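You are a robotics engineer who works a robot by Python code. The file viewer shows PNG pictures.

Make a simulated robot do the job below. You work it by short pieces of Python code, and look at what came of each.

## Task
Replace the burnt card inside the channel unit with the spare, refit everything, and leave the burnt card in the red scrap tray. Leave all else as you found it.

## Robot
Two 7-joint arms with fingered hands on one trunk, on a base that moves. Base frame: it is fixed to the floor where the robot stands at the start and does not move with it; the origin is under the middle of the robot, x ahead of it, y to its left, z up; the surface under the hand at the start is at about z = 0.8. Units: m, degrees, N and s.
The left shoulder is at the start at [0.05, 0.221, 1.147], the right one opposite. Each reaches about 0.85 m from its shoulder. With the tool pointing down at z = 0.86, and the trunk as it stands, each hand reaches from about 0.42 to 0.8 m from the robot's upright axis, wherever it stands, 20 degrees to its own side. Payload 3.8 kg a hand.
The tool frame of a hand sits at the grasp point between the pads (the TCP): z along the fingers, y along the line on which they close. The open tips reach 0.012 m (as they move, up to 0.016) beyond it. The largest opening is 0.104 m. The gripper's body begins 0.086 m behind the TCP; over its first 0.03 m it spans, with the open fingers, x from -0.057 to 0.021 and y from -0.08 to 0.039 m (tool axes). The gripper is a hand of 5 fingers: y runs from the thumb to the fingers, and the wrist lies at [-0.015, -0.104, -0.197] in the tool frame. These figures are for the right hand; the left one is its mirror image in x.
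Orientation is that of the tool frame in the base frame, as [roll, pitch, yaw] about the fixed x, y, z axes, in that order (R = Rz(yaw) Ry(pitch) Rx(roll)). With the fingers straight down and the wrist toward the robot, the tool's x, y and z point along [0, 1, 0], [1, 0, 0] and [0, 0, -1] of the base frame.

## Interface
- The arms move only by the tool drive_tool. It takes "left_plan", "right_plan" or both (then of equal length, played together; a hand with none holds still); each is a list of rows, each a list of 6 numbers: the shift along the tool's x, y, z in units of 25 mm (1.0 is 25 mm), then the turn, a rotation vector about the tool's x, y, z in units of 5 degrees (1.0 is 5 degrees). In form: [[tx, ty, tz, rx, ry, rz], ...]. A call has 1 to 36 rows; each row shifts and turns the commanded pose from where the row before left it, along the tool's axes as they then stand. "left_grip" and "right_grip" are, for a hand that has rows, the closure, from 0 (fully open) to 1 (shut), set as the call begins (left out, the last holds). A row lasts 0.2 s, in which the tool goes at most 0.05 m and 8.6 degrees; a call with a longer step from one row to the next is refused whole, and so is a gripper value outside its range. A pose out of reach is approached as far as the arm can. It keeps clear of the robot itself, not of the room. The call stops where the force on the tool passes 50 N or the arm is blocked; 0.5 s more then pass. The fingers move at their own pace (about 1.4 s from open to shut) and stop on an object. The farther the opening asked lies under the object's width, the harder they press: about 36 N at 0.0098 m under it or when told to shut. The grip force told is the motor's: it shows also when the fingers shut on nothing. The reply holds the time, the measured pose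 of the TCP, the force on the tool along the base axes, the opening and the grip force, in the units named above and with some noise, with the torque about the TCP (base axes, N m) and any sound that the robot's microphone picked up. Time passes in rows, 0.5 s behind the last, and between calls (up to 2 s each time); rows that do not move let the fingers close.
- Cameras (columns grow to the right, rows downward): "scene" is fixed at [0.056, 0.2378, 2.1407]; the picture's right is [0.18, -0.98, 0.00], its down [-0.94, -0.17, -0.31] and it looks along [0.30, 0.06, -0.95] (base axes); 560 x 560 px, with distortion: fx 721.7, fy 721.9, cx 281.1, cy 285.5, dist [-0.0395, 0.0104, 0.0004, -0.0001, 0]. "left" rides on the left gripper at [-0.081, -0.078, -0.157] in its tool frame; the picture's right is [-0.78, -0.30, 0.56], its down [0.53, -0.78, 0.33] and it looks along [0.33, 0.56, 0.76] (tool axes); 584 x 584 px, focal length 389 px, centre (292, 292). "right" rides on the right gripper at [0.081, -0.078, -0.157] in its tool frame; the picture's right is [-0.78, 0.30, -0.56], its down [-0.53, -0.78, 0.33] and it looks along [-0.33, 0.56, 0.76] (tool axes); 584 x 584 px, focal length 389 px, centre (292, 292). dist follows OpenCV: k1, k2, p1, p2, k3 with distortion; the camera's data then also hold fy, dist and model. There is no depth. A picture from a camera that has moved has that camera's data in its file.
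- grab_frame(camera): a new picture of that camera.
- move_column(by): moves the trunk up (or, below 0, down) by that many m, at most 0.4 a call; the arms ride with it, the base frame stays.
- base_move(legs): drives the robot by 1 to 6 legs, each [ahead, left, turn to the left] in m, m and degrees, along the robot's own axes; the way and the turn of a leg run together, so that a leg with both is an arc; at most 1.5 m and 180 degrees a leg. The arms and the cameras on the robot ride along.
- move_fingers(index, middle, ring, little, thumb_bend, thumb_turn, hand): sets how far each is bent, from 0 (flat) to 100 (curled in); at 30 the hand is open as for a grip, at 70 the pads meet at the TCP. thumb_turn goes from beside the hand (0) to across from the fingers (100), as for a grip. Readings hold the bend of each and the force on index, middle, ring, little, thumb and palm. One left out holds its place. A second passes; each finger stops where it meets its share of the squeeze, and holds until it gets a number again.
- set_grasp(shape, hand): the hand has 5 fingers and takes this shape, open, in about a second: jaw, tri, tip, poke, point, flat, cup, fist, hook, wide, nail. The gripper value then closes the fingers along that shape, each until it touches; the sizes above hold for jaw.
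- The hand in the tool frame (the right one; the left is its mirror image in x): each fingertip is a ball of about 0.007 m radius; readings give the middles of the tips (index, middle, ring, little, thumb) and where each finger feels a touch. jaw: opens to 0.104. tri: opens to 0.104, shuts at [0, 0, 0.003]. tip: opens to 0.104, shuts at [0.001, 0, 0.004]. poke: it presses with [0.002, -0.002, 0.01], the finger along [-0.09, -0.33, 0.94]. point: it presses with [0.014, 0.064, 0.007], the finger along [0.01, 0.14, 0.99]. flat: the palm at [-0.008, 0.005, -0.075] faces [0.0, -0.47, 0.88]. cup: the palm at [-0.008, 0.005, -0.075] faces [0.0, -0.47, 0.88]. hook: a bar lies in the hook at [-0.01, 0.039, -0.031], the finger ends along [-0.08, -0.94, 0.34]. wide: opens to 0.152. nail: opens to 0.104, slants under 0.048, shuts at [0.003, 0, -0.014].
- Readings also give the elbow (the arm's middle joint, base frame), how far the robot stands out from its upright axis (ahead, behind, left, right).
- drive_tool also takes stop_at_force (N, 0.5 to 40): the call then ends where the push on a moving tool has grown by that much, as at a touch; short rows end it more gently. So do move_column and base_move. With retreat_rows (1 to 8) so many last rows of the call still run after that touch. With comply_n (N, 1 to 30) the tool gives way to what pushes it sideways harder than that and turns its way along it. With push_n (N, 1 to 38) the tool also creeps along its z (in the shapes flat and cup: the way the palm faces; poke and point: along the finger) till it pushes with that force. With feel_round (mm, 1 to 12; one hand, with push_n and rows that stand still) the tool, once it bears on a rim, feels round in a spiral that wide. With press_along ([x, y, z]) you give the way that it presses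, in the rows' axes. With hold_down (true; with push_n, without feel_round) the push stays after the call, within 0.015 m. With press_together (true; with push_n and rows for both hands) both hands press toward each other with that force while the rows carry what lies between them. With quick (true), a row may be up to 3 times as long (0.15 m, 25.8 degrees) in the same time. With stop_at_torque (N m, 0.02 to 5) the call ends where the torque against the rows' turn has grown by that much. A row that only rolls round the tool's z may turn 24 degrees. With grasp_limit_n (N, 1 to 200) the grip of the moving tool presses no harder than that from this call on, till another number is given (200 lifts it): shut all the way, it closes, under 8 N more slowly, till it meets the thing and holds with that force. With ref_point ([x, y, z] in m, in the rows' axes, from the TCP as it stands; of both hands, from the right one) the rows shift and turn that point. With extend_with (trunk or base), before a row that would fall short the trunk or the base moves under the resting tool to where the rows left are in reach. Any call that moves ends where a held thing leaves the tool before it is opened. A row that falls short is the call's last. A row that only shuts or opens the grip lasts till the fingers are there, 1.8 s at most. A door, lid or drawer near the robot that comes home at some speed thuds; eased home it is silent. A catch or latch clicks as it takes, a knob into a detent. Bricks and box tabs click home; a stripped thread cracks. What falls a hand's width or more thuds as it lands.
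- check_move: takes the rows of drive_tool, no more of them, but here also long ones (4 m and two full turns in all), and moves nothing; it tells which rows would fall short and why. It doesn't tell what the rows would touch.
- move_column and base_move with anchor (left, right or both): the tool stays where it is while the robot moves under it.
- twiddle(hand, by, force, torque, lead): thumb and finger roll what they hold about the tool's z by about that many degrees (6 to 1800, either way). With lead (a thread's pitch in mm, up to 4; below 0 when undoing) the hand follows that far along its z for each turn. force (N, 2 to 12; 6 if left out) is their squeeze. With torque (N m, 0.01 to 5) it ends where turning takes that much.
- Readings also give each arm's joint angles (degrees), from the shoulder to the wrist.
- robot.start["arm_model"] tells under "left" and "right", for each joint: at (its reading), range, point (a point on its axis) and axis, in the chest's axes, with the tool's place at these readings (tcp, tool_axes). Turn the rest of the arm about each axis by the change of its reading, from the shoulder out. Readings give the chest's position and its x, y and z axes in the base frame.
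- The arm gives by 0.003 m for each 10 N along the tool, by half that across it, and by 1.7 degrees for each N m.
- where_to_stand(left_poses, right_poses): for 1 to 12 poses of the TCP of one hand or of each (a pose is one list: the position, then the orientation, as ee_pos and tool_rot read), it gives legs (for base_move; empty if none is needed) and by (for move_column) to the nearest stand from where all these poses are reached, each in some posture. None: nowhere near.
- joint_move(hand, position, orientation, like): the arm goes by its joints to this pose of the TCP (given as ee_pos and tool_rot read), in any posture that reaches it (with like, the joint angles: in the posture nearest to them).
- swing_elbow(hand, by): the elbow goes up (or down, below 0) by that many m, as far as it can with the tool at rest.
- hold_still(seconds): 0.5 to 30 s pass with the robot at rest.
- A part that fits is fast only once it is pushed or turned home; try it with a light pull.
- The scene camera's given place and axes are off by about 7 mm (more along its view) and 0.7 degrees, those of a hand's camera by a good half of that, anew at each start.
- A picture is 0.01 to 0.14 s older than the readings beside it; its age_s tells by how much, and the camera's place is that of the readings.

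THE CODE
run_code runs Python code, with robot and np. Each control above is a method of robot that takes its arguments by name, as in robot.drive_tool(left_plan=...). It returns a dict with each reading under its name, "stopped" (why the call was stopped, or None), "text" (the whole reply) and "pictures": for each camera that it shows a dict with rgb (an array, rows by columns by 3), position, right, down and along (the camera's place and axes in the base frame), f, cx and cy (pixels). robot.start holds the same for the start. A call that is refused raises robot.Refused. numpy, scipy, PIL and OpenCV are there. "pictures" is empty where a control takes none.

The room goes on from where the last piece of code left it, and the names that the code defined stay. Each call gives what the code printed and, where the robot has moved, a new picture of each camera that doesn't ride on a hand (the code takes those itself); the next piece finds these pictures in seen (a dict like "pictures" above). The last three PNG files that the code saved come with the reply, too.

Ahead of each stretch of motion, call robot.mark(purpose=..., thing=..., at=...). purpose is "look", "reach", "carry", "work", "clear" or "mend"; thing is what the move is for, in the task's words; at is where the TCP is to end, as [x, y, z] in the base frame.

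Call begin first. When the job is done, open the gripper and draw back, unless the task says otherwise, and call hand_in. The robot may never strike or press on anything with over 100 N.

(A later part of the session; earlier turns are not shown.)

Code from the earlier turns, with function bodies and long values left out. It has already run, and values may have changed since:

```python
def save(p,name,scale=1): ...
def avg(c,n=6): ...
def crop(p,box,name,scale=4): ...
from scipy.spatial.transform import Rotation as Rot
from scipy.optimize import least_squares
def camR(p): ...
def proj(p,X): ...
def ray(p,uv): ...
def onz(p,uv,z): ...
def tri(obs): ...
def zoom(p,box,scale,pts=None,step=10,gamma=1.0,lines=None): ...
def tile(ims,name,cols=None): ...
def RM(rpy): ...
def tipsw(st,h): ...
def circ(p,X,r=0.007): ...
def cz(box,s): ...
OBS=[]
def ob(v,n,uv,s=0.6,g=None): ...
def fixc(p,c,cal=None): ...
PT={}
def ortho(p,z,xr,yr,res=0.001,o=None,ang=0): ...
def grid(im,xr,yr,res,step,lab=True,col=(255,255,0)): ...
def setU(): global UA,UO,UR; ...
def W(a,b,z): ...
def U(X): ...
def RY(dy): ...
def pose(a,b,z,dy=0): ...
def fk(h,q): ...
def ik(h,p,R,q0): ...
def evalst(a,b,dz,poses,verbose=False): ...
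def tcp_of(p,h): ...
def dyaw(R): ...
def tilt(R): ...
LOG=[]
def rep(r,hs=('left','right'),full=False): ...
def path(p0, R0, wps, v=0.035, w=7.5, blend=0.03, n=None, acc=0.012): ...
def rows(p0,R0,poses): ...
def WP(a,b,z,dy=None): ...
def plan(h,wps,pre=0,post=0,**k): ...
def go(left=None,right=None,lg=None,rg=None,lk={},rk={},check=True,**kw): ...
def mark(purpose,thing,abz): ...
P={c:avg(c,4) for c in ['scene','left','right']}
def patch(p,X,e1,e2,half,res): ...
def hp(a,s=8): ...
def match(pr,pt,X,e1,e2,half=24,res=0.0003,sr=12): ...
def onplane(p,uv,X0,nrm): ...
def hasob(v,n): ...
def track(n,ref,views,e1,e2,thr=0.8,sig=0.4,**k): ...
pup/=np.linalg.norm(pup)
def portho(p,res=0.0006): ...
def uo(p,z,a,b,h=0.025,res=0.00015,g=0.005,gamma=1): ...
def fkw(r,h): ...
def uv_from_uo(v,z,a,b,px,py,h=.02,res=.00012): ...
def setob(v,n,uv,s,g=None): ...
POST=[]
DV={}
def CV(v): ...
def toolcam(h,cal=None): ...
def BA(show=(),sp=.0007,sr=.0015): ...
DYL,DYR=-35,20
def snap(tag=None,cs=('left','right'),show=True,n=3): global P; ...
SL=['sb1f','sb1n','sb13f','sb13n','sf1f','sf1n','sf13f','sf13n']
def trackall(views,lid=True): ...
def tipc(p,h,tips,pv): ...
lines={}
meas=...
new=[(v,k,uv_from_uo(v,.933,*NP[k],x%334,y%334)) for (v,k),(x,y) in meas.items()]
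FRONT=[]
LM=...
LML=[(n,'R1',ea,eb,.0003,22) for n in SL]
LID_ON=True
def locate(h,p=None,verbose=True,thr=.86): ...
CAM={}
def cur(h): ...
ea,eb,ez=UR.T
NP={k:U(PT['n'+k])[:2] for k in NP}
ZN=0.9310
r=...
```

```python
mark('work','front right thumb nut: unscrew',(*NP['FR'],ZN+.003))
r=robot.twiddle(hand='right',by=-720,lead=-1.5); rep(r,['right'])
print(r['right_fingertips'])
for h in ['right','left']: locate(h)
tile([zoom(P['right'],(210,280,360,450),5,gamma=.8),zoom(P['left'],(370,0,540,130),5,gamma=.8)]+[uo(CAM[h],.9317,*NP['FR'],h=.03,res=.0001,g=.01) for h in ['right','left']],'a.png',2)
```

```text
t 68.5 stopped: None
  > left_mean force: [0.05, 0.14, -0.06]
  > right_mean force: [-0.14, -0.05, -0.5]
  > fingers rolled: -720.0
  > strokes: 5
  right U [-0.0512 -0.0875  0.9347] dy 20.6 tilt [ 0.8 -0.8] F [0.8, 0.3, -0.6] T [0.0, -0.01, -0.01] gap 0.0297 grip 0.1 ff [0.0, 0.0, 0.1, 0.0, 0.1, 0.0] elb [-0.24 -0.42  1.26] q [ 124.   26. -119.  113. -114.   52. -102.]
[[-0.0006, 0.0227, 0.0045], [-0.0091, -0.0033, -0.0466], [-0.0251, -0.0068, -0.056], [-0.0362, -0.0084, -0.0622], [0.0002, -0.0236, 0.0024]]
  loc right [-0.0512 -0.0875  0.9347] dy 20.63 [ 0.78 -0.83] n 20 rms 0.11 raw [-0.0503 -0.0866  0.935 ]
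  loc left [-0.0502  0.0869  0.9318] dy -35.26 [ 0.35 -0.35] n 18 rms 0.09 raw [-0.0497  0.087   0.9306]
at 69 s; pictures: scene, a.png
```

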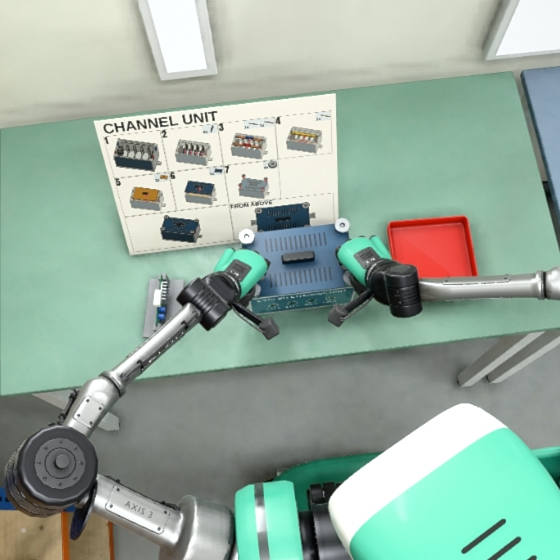

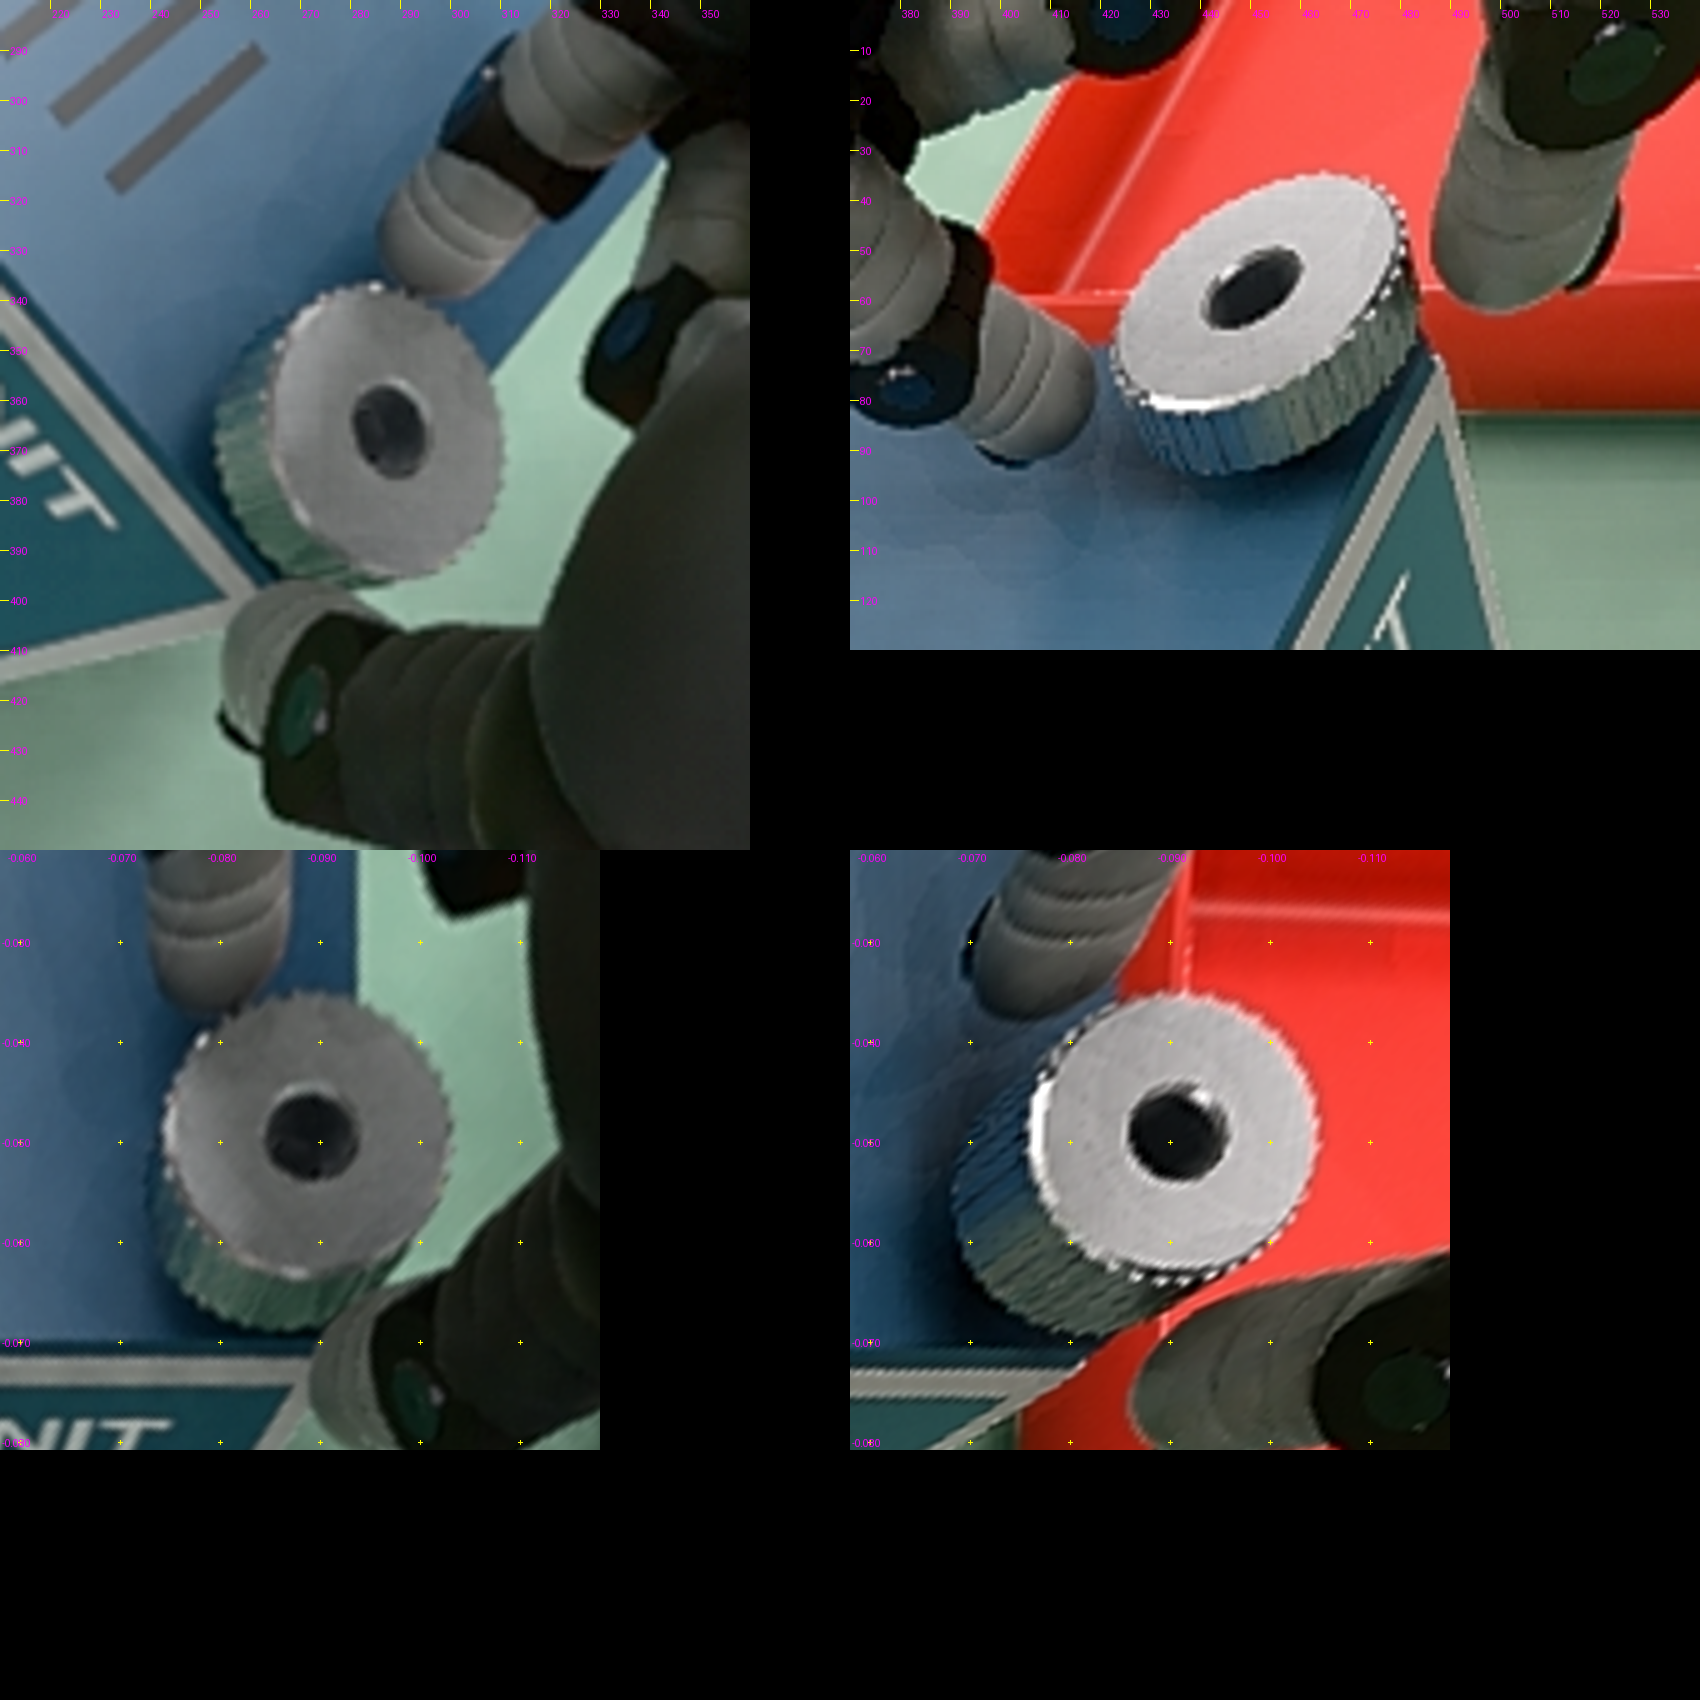

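```python
r=robot.twiddle(hand='right',by=-1800,lead=-1.3); rep(r,['right','left'])
print(r['right_fingertips'])
for h in ['right','left']: locate(h)
tile([zoom(P['right'],(160,200,460,500),3,gamma=.8),zoom(P['left'],(284,0,584,300),3,gamma=.8)]+[uo(CAM[h],.9317,*NP['FR'],h=.045,res=.0001,g=.01) for h in ['right','left']],'a.png',2)
```

```text
t 138.4 stopped: it has come off its thread and is still held
  > right_touch: [[-0.0002, 0.0123, 0.0043], -, -, -, [0.0006, -0.0137, 0.0037]]
  > fingers rolled: -920.0
  > strokes: 6
  right U [-0.051  -0.0876  0.9451] dy 41.4 tilt [ 1.5 -0.9] F [-0.2, 0.3, -0.9] T [0.01, -0.05, -0.04] gap 0.0205 grip 9.3 ff [8.8, 0.1, 0.0, 0.1, 8.8, 0.0] elb [-0.25 -0.45  1.26] q [ 125.   30. -120.  111. -103.   39. -131.]
  left U [-0.0501  0.087   0.9318] dy -35.3 tilt [ 0.3 -0.4] F [0.3, -0.7, -0.5] T [-0.02, 0.05, 0.01] gap 0.0417 grip 0.0 ff [0.0, 0.0, 0.0, 0.1, 0.0, 0.0] elb [-0.36  0.35  1.27] q [-30. 126.  26. 119.  94. -26.  20.]
[[-0.0004, 0.0166, 0.004], [-0.0076, -0.0016, -0.0586], [-0.0249, -0.0053, -0.0655], [-0.0378, -0.0065, -0.07], [-0.0006, -0.019, 0.003]]
  loc right [-0.051  -0.0876  0.9451] dy 41.35 [ 1.47 -0.87] n 22 rms 0.25 raw [-0.05   -0.0873  0.9449]
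  loc left [-0.0501  0.087   0.9318] dy -35.26 [ 0.35 -0.35] n 18 rms 0.09 raw [-0.0496  0.087   0.9306]
at 138 s; pictures: scene, a.png
```

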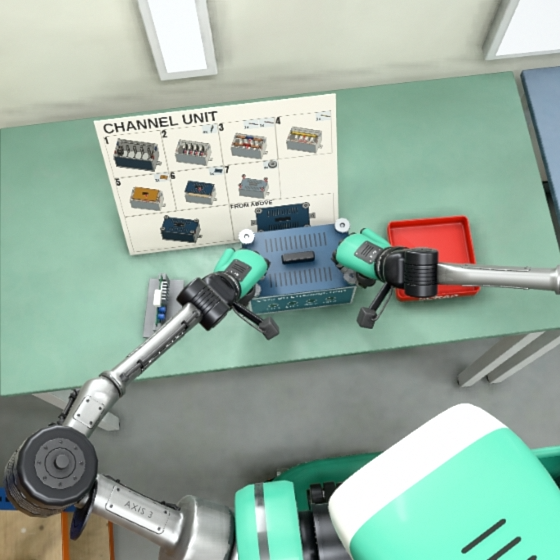

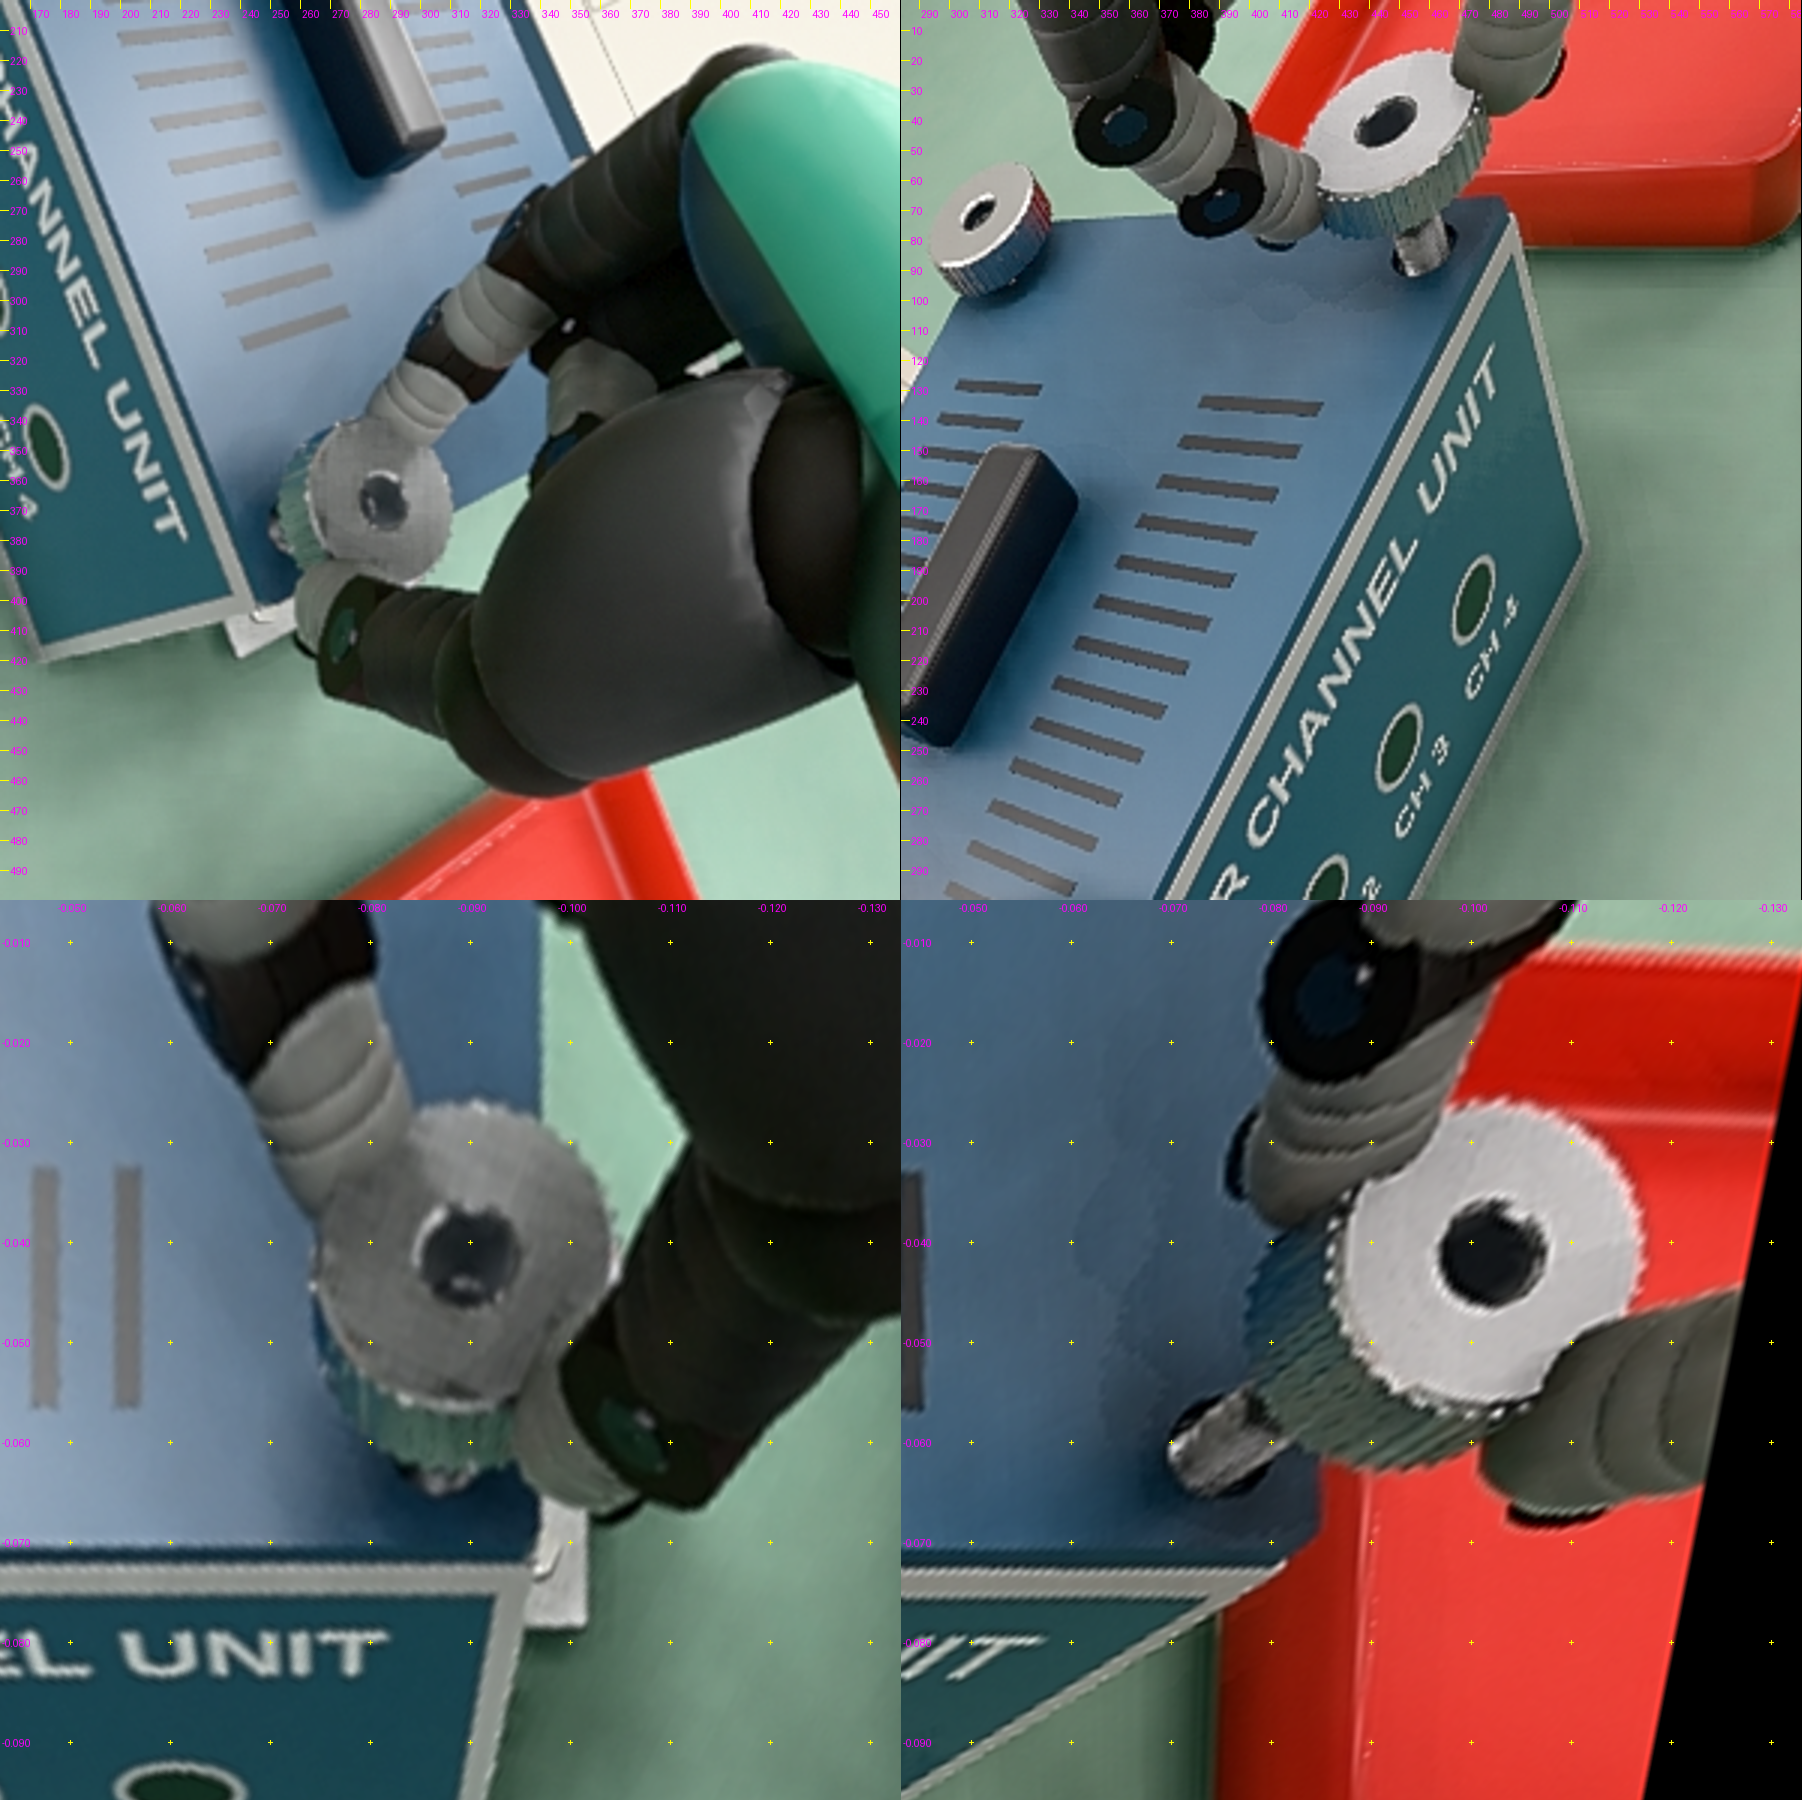

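```python
PARK={'FR':(-.085,-.45),'BR':(-.085,-.40),'FL':(-.10,.155),'BL':(-.045,.16)}
mark('carry','front right thumb nut',(*PARK['FR'],.816))
r=go(right=[WP(-.051,-.0876,.985,38),WP(-.08,-.40,.93,15),WP(*PARK['FR'],.87,10),WP(*PARK['FR'],.824,10)],rk=dict(blend=[.025,.06,.03],v=.04))
def down(h,dz,f=3,step=.002,**kw):
    n=int(round(dz/step)); r=robot.drive_tool(**{h+'_plan':[[0,0,step/.025,0,0,0]]*n},stop_at_force=f,**kw); rep(r,[h]); return r
r=down('right',.014,2.5)
print(U(r['right_ee_pos']),r['right_fingertips'])
locate('right'); save(P['right'],'r.png',2)
```

```text
t 142.5 stopped: None
  > right_touch: [[-0.0002, 0.0168, 0.0037], -, -, -, [0.0007, -0.0084, 0.0026]]
  > right joints allow a turn about the tool's z of: [340.0, -10.0]
  right U [-0.0851 -0.4497  0.8229] dy 10.0 tilt [ 0.  -0.2] F [-0.2, -0.2, -0.9] T [0.0, 0.0, 0.01] gap 0.0189 grip 35.6 ff [29.3, 0.0, 0.0, 0.1, 29.2, 0.1] elb [-0.46 -0.62  1.14] q [ 116.   90. -131.  119. -122.   37. -146.]
t 144.4 stopped: stopped in row 7 (right hand): the force on the tool changed by as much as was asked; the commanded pose now lies on the row's line, as far along as the tool got
  > right_touch: [[0.0003, 0.0161, 0.0037], -, -, -, [-0.0005, -0.0106, 0.0018]]
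  > right joints allow a turn about the tool's z of: [340.0, -10.0]
  > stopped in row 7 (right hand): the force on the tool changed by as much as was asked; the commanded pose now lies on the row's line, as far along as the tool got
  right U [-0.0841 -0.4499  0.8169] dy 10.0 tilt [ 0.  -0.3] F [0.3, 0.9, 1.1] T [0.0, 0.0, 0.0] gap 0.0192 grip 35.3 ff [29.4, 0.1, 0.0, 0.1, 29.5, 0.1] elb [-0.46 -0.61  1.14] q [ 115.   89. -131.  118. -124.   36. -145.]
[-0.0832 -0.4492  0.8146] [[0.0002, 0.019, 0.0038], [-0.0078, -0.0023, -0.0574], [-0.0248, -0.004, -0.065], [-0.0375, -0.006, -0.0714], [-0.0013, -0.0134, 0.0018]]
  loc right [-0.0841 -0.4499  0.8169] dy 9.97 [ 0.05 -0.29] n 0 rms 0.00 raw [-0.0841 -0.4499  0.8169]
at 144 s; pictures: scene, r.png
```

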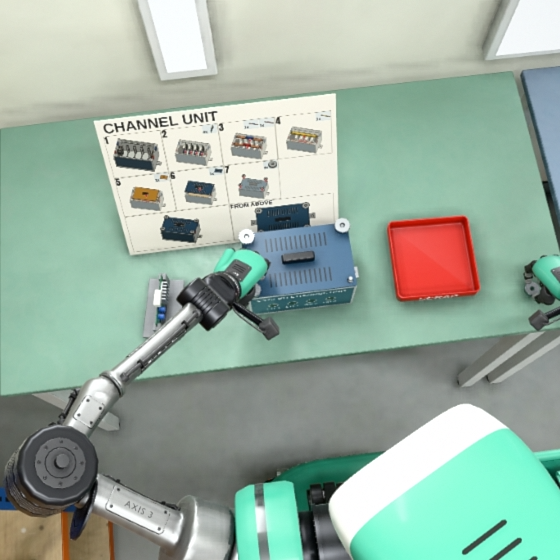

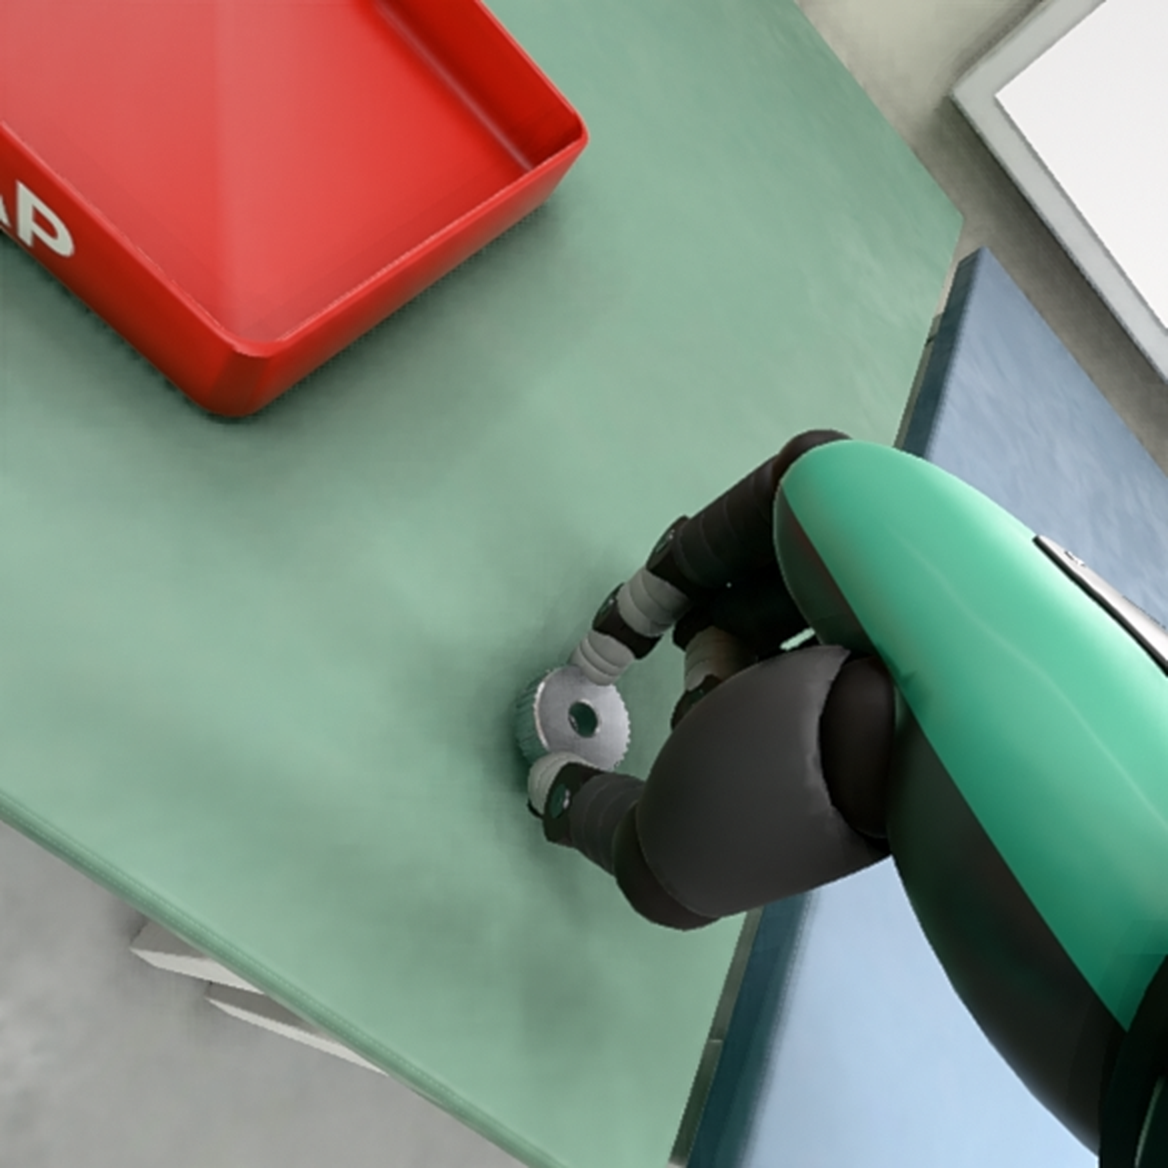

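```python
mark('clear','front right thumb nut',(-.03,-.30,.97))
r=go(right=[WP(-.084,-.45,.87,10),WP(-.03,-.30,.97,10)],rk=dict(pre=2,blend=.03),rg=.55)
for s in (1,-1):
    print(s,robot.check_move(left_plan=[[0,0,0,0,0,s*2.]]*16)['text'][:700])
snap(None,('right','scene'),show=False); save(P['right'],'r.png',1.5)
```

```text
t 148.3 stopped: None
  > right joints allow a turn about the tool's z of: [320.0, -20.0]
  right U [-0.031  -0.3012  0.9704] dy 9.9 tilt [0.  0.1] F [0.7, -0.3, -0.5] T [-0.03, 0.0, 0.02] gap 0.0473 grip 0.1 ff [0.0, 0.0, 0.1, 0.0, 0.1, 0.1] elb [-0.35 -0.58  1.19] q [ 120.   66. -111.  120. -111.   59. -128.]
1 left hand would fall short: row 13, 14, 15, 16 (row 13: joint 1, 2 at its end (1 is at the shoulder); short by 0.003 m and 6.0 degrees; another posture of the arm reaches the last pose; with extend_with the robot looks for a place from which the rows are in reach)
left fingertips at the last pose, as now bent (base frame): [[0.399, 0.37, 0.928], [0.43, 0.362, 0.979], [0.434, 0.347, 0.988], [0.435, 0.335, 0.995], [0.455, 0.372, 0.93]]
-1 left hand would fall short: row 13, 14, 15, 16 (row 13: joint 1, 2 at its end (1 is at the shoulder); short by 0.002 m and 5.0 degrees; another posture of the arm reaches the last pose; with extend_with the robot looks for a place from which the rows are in reach)
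left fingertips at the last pose, as now bent (base frame): [[0.405, 0.388, 0.928], [0.424, 0.362, 0.979], [0.416, 0.347, 0.987], [0.409, 0.337, 0.994], [0.449, 0.353, 0.93]]
at 148 s; pictures: scene, r.png
```

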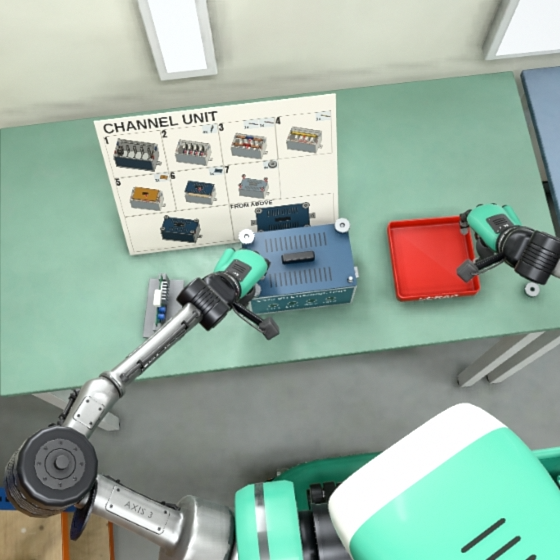

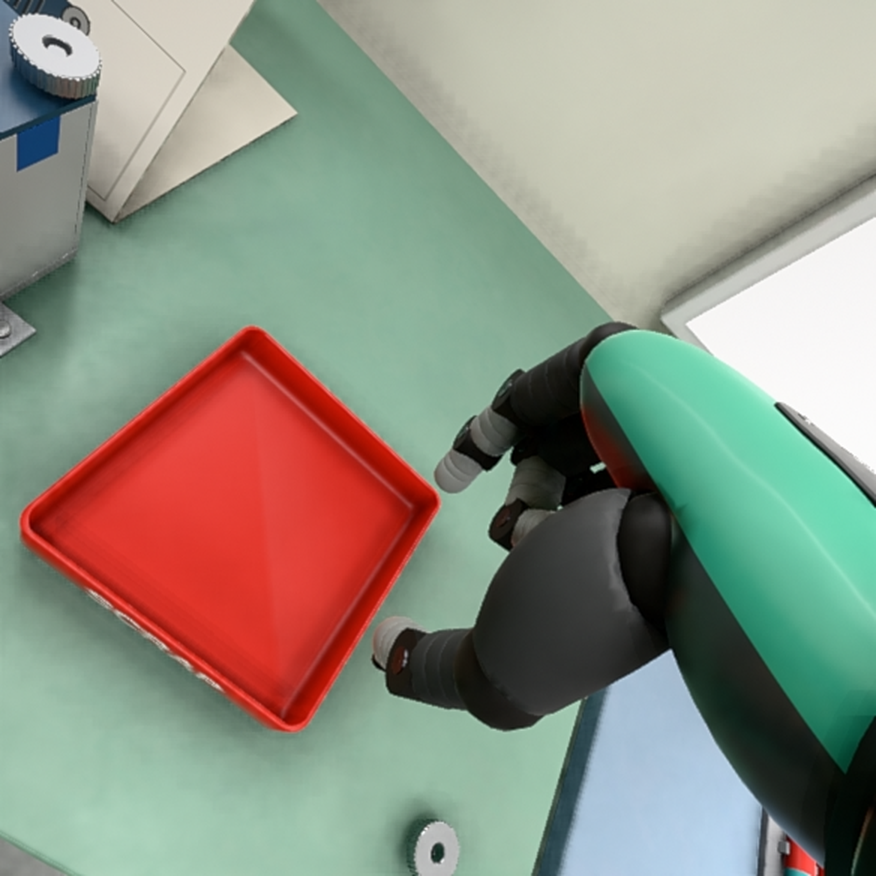

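```python
mark('work','front left thumb nut: unscrew',(*NP['FL'],.945))
r=robot.twiddle(hand='left',by=-1800,lead=-1.3); rep(r,['left'])
print(r['left_fingertips'])
locate('left')
tile([zoom(P['left'],(124,200,424,500),3,gamma=.8),uo(CAM['left'],.9317,*NP['FL'],h=.045,res=.0001,g=.01)],'a.png',2)
```

```text
t 151.7 stopped: the wrist has no room to roll
  > left_mean force: [-0.45, 0.17, -0.1]
  > left_touch: [[-0.0011, 0.0121, 0.0041], -, -, -, [0.0007, -0.0141, 0.0028]]
  > right_mean force: [-0.01, -0.15, -0.1]
  > fingers rolled: 0.0
  > strokes: 0
  left U [-0.0503  0.087   0.9318] dy -35.3 tilt [ 0.3 -0.4] F [-0.2, 0.0, 0.5] T [0.0, -0.03, 0.0] gap 0.0218 grip 9.0 ff [7.4, 0.0, 0.1, 0.0, 8.0, 0.0] elb [-0.36  0.35  1.27] q [-30. 126.  26. 119.  94. -26.  20.]
[[-0.0002, 0.0168, 0.0041], [0.0088, -0.0029, -0.0594], [0.0249, -0.0033, -0.0654], [0.037, -0.006, -0.0706], [0.0005, -0.0194, 0.0033]]
  loc left [-0.0503  0.087   0.9318] dy -35.25 [ 0.34 -0.35] n 18 rms 0.16 raw [-0.0498  0.087   0.9305]
at 152 s; pictures: scene, a.png
```

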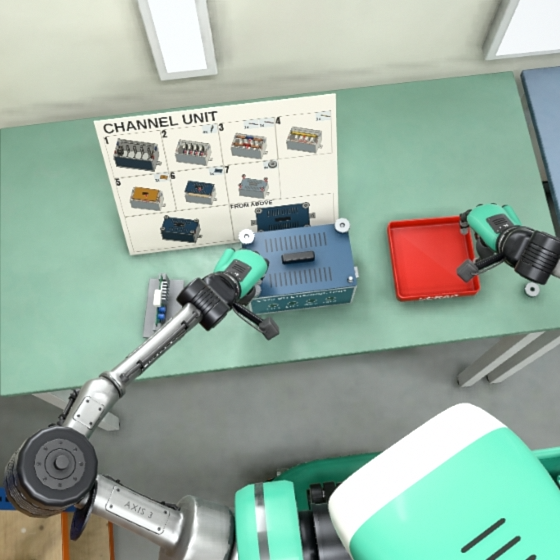

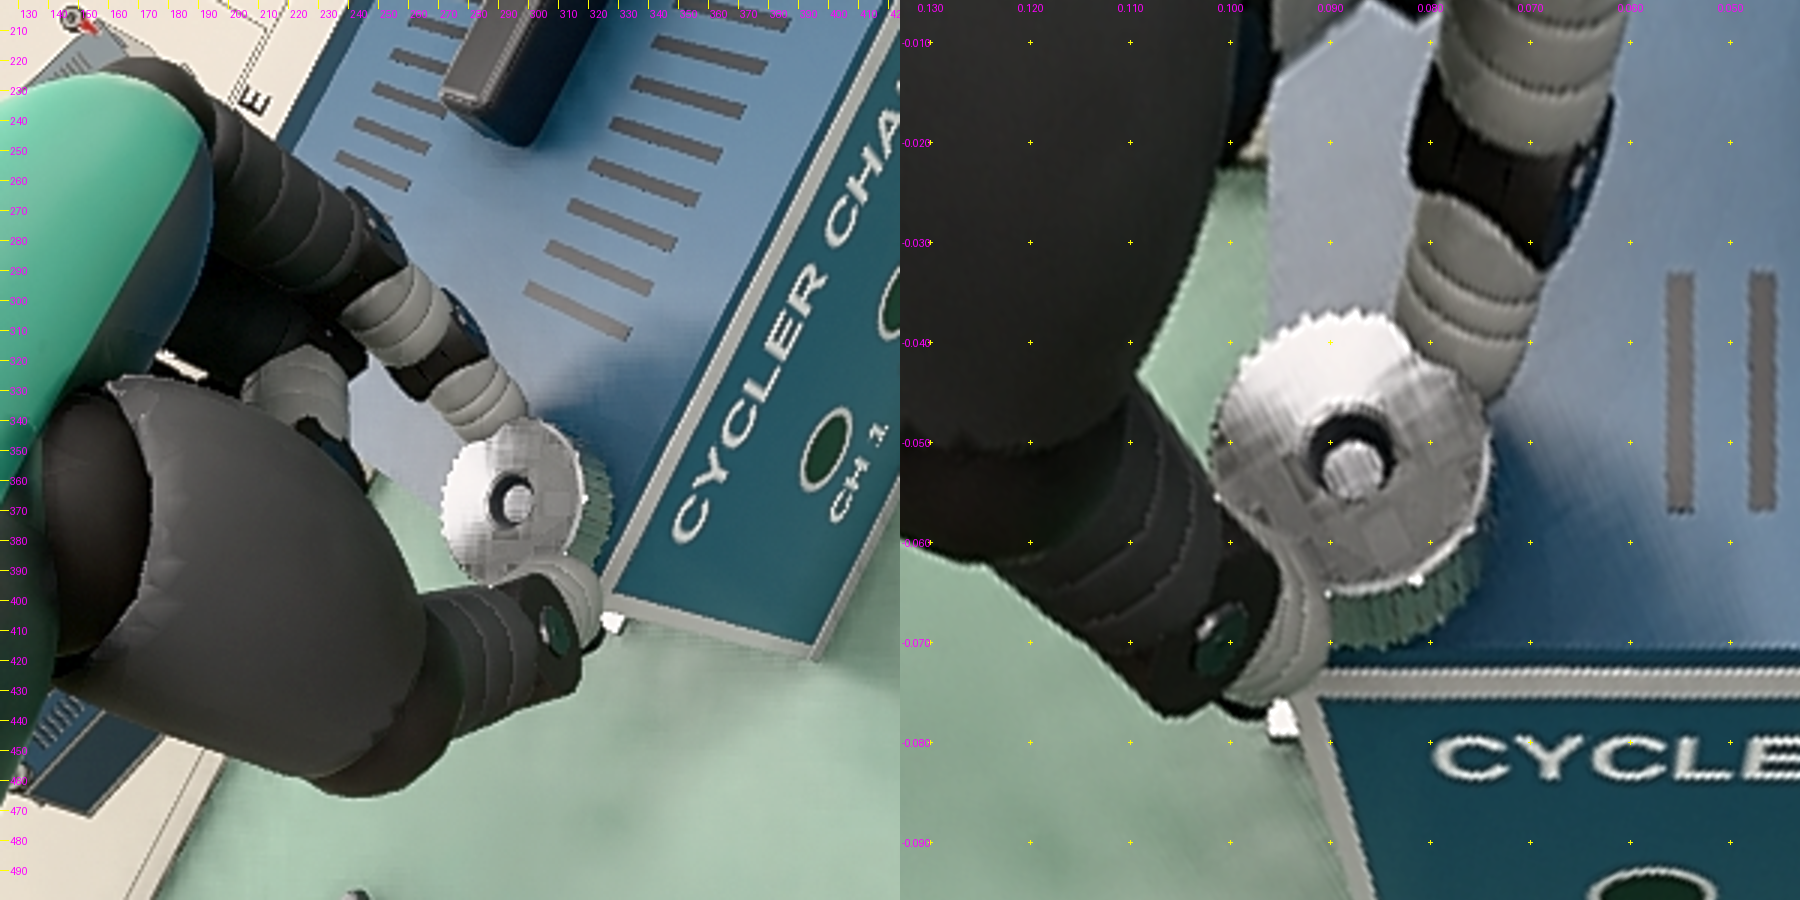

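```python
def chest(r=None):
    rs=LOG[-8:]; C=np.mean([np.array(x['chest axes']).T for x in rs],0); u,s,vt=np.linalg.svd(C); return np.mean([x['chest position'] for x in rs],0),u@vt
def ikw(h,abz,dy,q0,free=True):
    cp,C=chest(); 
    if free: return ik(h,C.T@(W(*abz)-cp),C.T@RY(dy),q0)
    q=np.array(q0,float);p=C.T@(W(*abz)-cp);R=C.T@RY(dy)
    for it in range(60):
        x,Rc_,pts,axs=fk(h,q); e=np.r_[p-x,0.2*Rot.from_matrix(R@Rc_.T).as_rotvec()]; J=np.r_[np.cross(axs,x-pts).T,0.2*axs.T]
        dq=J.T@np.linalg.solve(J@J.T+1e-5*np.eye(6),e); q+=np.degrees(dq*min(1,.2/np.abs(dq).max()))
    return q,np.linalg.norm(e)
def simj(h,q0,q1):
    cp,C=chest()
    for t in np.linspace(0,1,9):
        p,R,pts,_=fk(h,q0+(q1-q0)*t); print(round(t,2),U(cp+C@p).round(3),'tilt',tilt(C@R).round(0),'dy',round(dyaw(C@R)),'elb',U(cp+C@pts[3]).round(2))
qa=ikw('left',(-.051,.088,1.0),-35,LOG[-1]['left_joint angles'],False)[0]; print(qa.round(0))
for q0 in [[75,60,-65,119,80,-85,20],[110,60,-95,119,85,-60,20]]:
    qb,e=ikw('left',(-.051,.088,1.0),-35,q0,False); print(qb.round(0),e); simj('left',qa,qb)
```

```text
[-23. 123.  30. 119. 105. -36.  13.]
[ 76.  67. -57. 119.  80. -69.  14.] 1.3689434411477288e-16
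0.0 [-0.051  0.088  1.   ] tilt [0. 0.] dy -35 elb [-0.38  0.36  1.28]
0.12 [-0.048  0.155  1.015] tilt [2. 1.] dy -27 elb [-0.42  0.38  1.27]
0.25 [-0.054  0.201  1.018] tilt [2. 0.] dy -21 elb [-0.45  0.39  1.25]
0.38 [-0.061  0.224  1.013] tilt [ 2. -2.] dy -18 elb [-0.47  0.41  1.21]
0.5 [-0.065  0.224  1.003] tilt [ 1. -5.] dy -17 elb [-0.47  0.41  1.18]
0.62 [-0.063  0.205  0.994] tilt [ 0. -7.] dy -19 elb [-0.46  0.41  1.14]
0.75 [-0.058  0.171  0.99 ] tilt [-0. -7.] dy -23 elb [-0.43  0.41  1.12]
0.88 [-0.054  0.13   0.992] tilt [-1. -5.] dy -29 elb [-0.4   0.4   1.11]
1.0 [-0.051  0.088  1.   ] tilt [0. 0.] dy -35 elb [-0.36  0.38  1.11]
[110.  71. -94. 119.  87. -58.  16.] 7.926009561591259e-17
0.0 [-0.051  0.088  1.   ] tilt [0. 0.] dy -35 elb [-0.38  0.36  1.28]
0.12 [-0.048  0.167  1.018] tilt [2. 0.] dy -25 elb [-0.43  0.38  1.28]
0.25 [-0.055  0.217  1.022] tilt [ 3. -2.] dy -18 elb [-0.46  0.39  1.25]
0.38 [-0.062  0.235  1.015] tilt [ 3. -6.] dy -14 elb [-0.48  0.41  1.21]
0.5 [-0.063  0.225  1.003] tilt [  3. -10.] dy -14 elb [-0.48  0.41  1.18]
0.62 [-0.059  0.192  0.995] tilt [  2. -13.] dy -17 elb [-0.46  0.41  1.15]
0.75 [-0.055  0.15   0.993] tilt [  0. -12.] dy -23 elb [-0.43  0.41  1.14]
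0.88 [-0.052  0.111  0.995] tilt [-1. -8.] dy -29 elb [-0.4   0.4   1.15]
1.0 [-0.051  0.088  1.   ] tilt [0. 0.] dy -35 elb [-0.37  0.39  1.17]
at 152 s; pictures: none, as the robot has not moved
```

```python
foot=U(onz(CV('L1'),(463,566),0.0)); print('rack foot',foot)
assert foot[1]>0.505
mark('mend','left arm posture, for the front left thumb nut',(*NP['FL'],.995))
r=go(left=[WP(*NP['FL'],.995,DYL)],lk=dict(pre=2,v=.025),lg=.58,grasp_limit_n=12)
r=robot.joint_move(hand='left',position=list(W(*NP['FL'],.99)),orientation=[180,0,90+UA+DYL],like=[85,67,-68,119,80,-68,15]); rep(r,['left'])
locate('left')
```

```text
rack foot [-0.3768  0.5651 -0.    ]
t 154.5 stopped: None
  > left joints allow a turn about the tool's z of: [130.0, -120.0]
  left U [-0.0507  0.0884  0.9952] dy -35.3 tilt [-0.1  0.2] F [0.1, -0.7, -0.1] T [0.01, -0.01, -0.02] gap 0.0425 grip 0.0 ff [0.1, 0.1, 0.0, 0.1, 0.1, 0.0] elb [-0.38  0.36  1.28] q [-24. 123.  31. 119. 105. -36.  12.]
t 158.3 stopped: None
  left U [-0.0512  0.0877  0.9894] dy -35.1 tilt [-0.2 -0.1] F [-0.6, -0.6, 0.1] T [-0.01, -0.01, -0.02] gap 0.0425 grip 0.1 ff [0.0, 0.0, 0.1, 0.0, 0.1, 0.1] elb [-0.36  0.38  1.12] q [ 79.  68. -62. 119.  80. -66.  15.]
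  loc left [-0.0512  0.0877  0.9894] dy -35.06 [-0.24 -0.12] n 20 rms 0.08 raw [-0.0508  0.0866  0.9891]
at 158 s; pictures: scene
```

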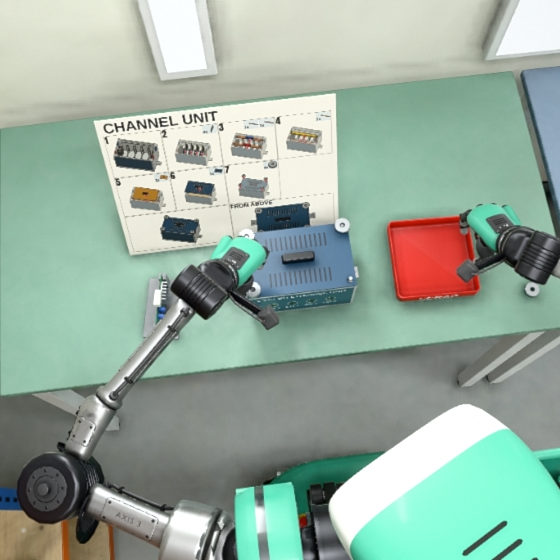

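```python
mark('reach','front left thumb nut',(*NP['FL'],ZN))
r=go(left=[WP(*NP['FL'],ZN,DYL)],lk=dict(v=.015,acc=.006))
p,R=locate('left')
if np.linalg.norm(U(p)-[*NP['FL'],ZN])<.002 and '[0.0, 0.0]' not in r['text']:
    mark('work','front left thumb nut: unscrew',(*NP['FL'],.945))
    r=robot.twiddle(hand='left',by=-1800,lead=-1.3); rep(r,['left'])
    print(r['left_fingertips'])
    locate('left')
tile([zoom(P['left'],(124,200,424,500),3,gamma=.8),uo(CAM['left'],.9317,*NP['FL'],h=.045,res=.0001,g=.01)],'a.png',2)
```

```text
t 160.0 stopped: None
  > left joints allow a turn about the tool's z of: [180.0, -150.0]
  left U [-0.0504  0.0877  0.932 ] dy -35.1 tilt [0.3 0.2] F [0.0, 0.2, -0.1] T [0.0, -0.03, -0.01] gap 0.0425 grip 0.0 ff [0.0, 0.1, 0.0, 0.0, 0.1, 0.0] elb [-0.37  0.38  1.11] q [ 72.  69. -66. 119.  73. -59.  15.]
  loc left [-0.0504  0.0877  0.932 ] dy -35.08 [0.29 0.25] n 18 rms 0.08 raw [-0.0495  0.0881  0.9317]
t 226.1 stopped: None
  > left_mean force: [-0.18, 0.01, -0.25]
  > right_mean force: [-0.16, -0.04, -0.02]
  > fingers rolled: -850.0
  > strokes: 6
  left U [-0.0511  0.0886  0.9366] dy 95.5 tilt [1.  0.5] F [-0.7, -0.2, -0.1] T [0.0, 0.0, -0.02] gap 0.0301 grip 0.0 ff [0.1, 0.1, 0.0, 0.0, 0.0, 0.0] elb [-0.23  0.25  1.18] q [ 106.   34. -103.   98.   81. -115.  156.]
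[[0.0003, 0.021, 0.004], [0.0084, -0.0048, -0.049], [0.0251, -0.0066, -0.0564], [0.0367, -0.0079, -0.0611], [-0.0007, -0.0217, 0.0028]]
  loc left [-0.0511  0.0886  0.9366] dy 95.49 [1.01 0.49] n 4 rms 0.22 raw [-0.0496  0.0884  0.9377]
at 226 s; pictures: scene, a.png
```

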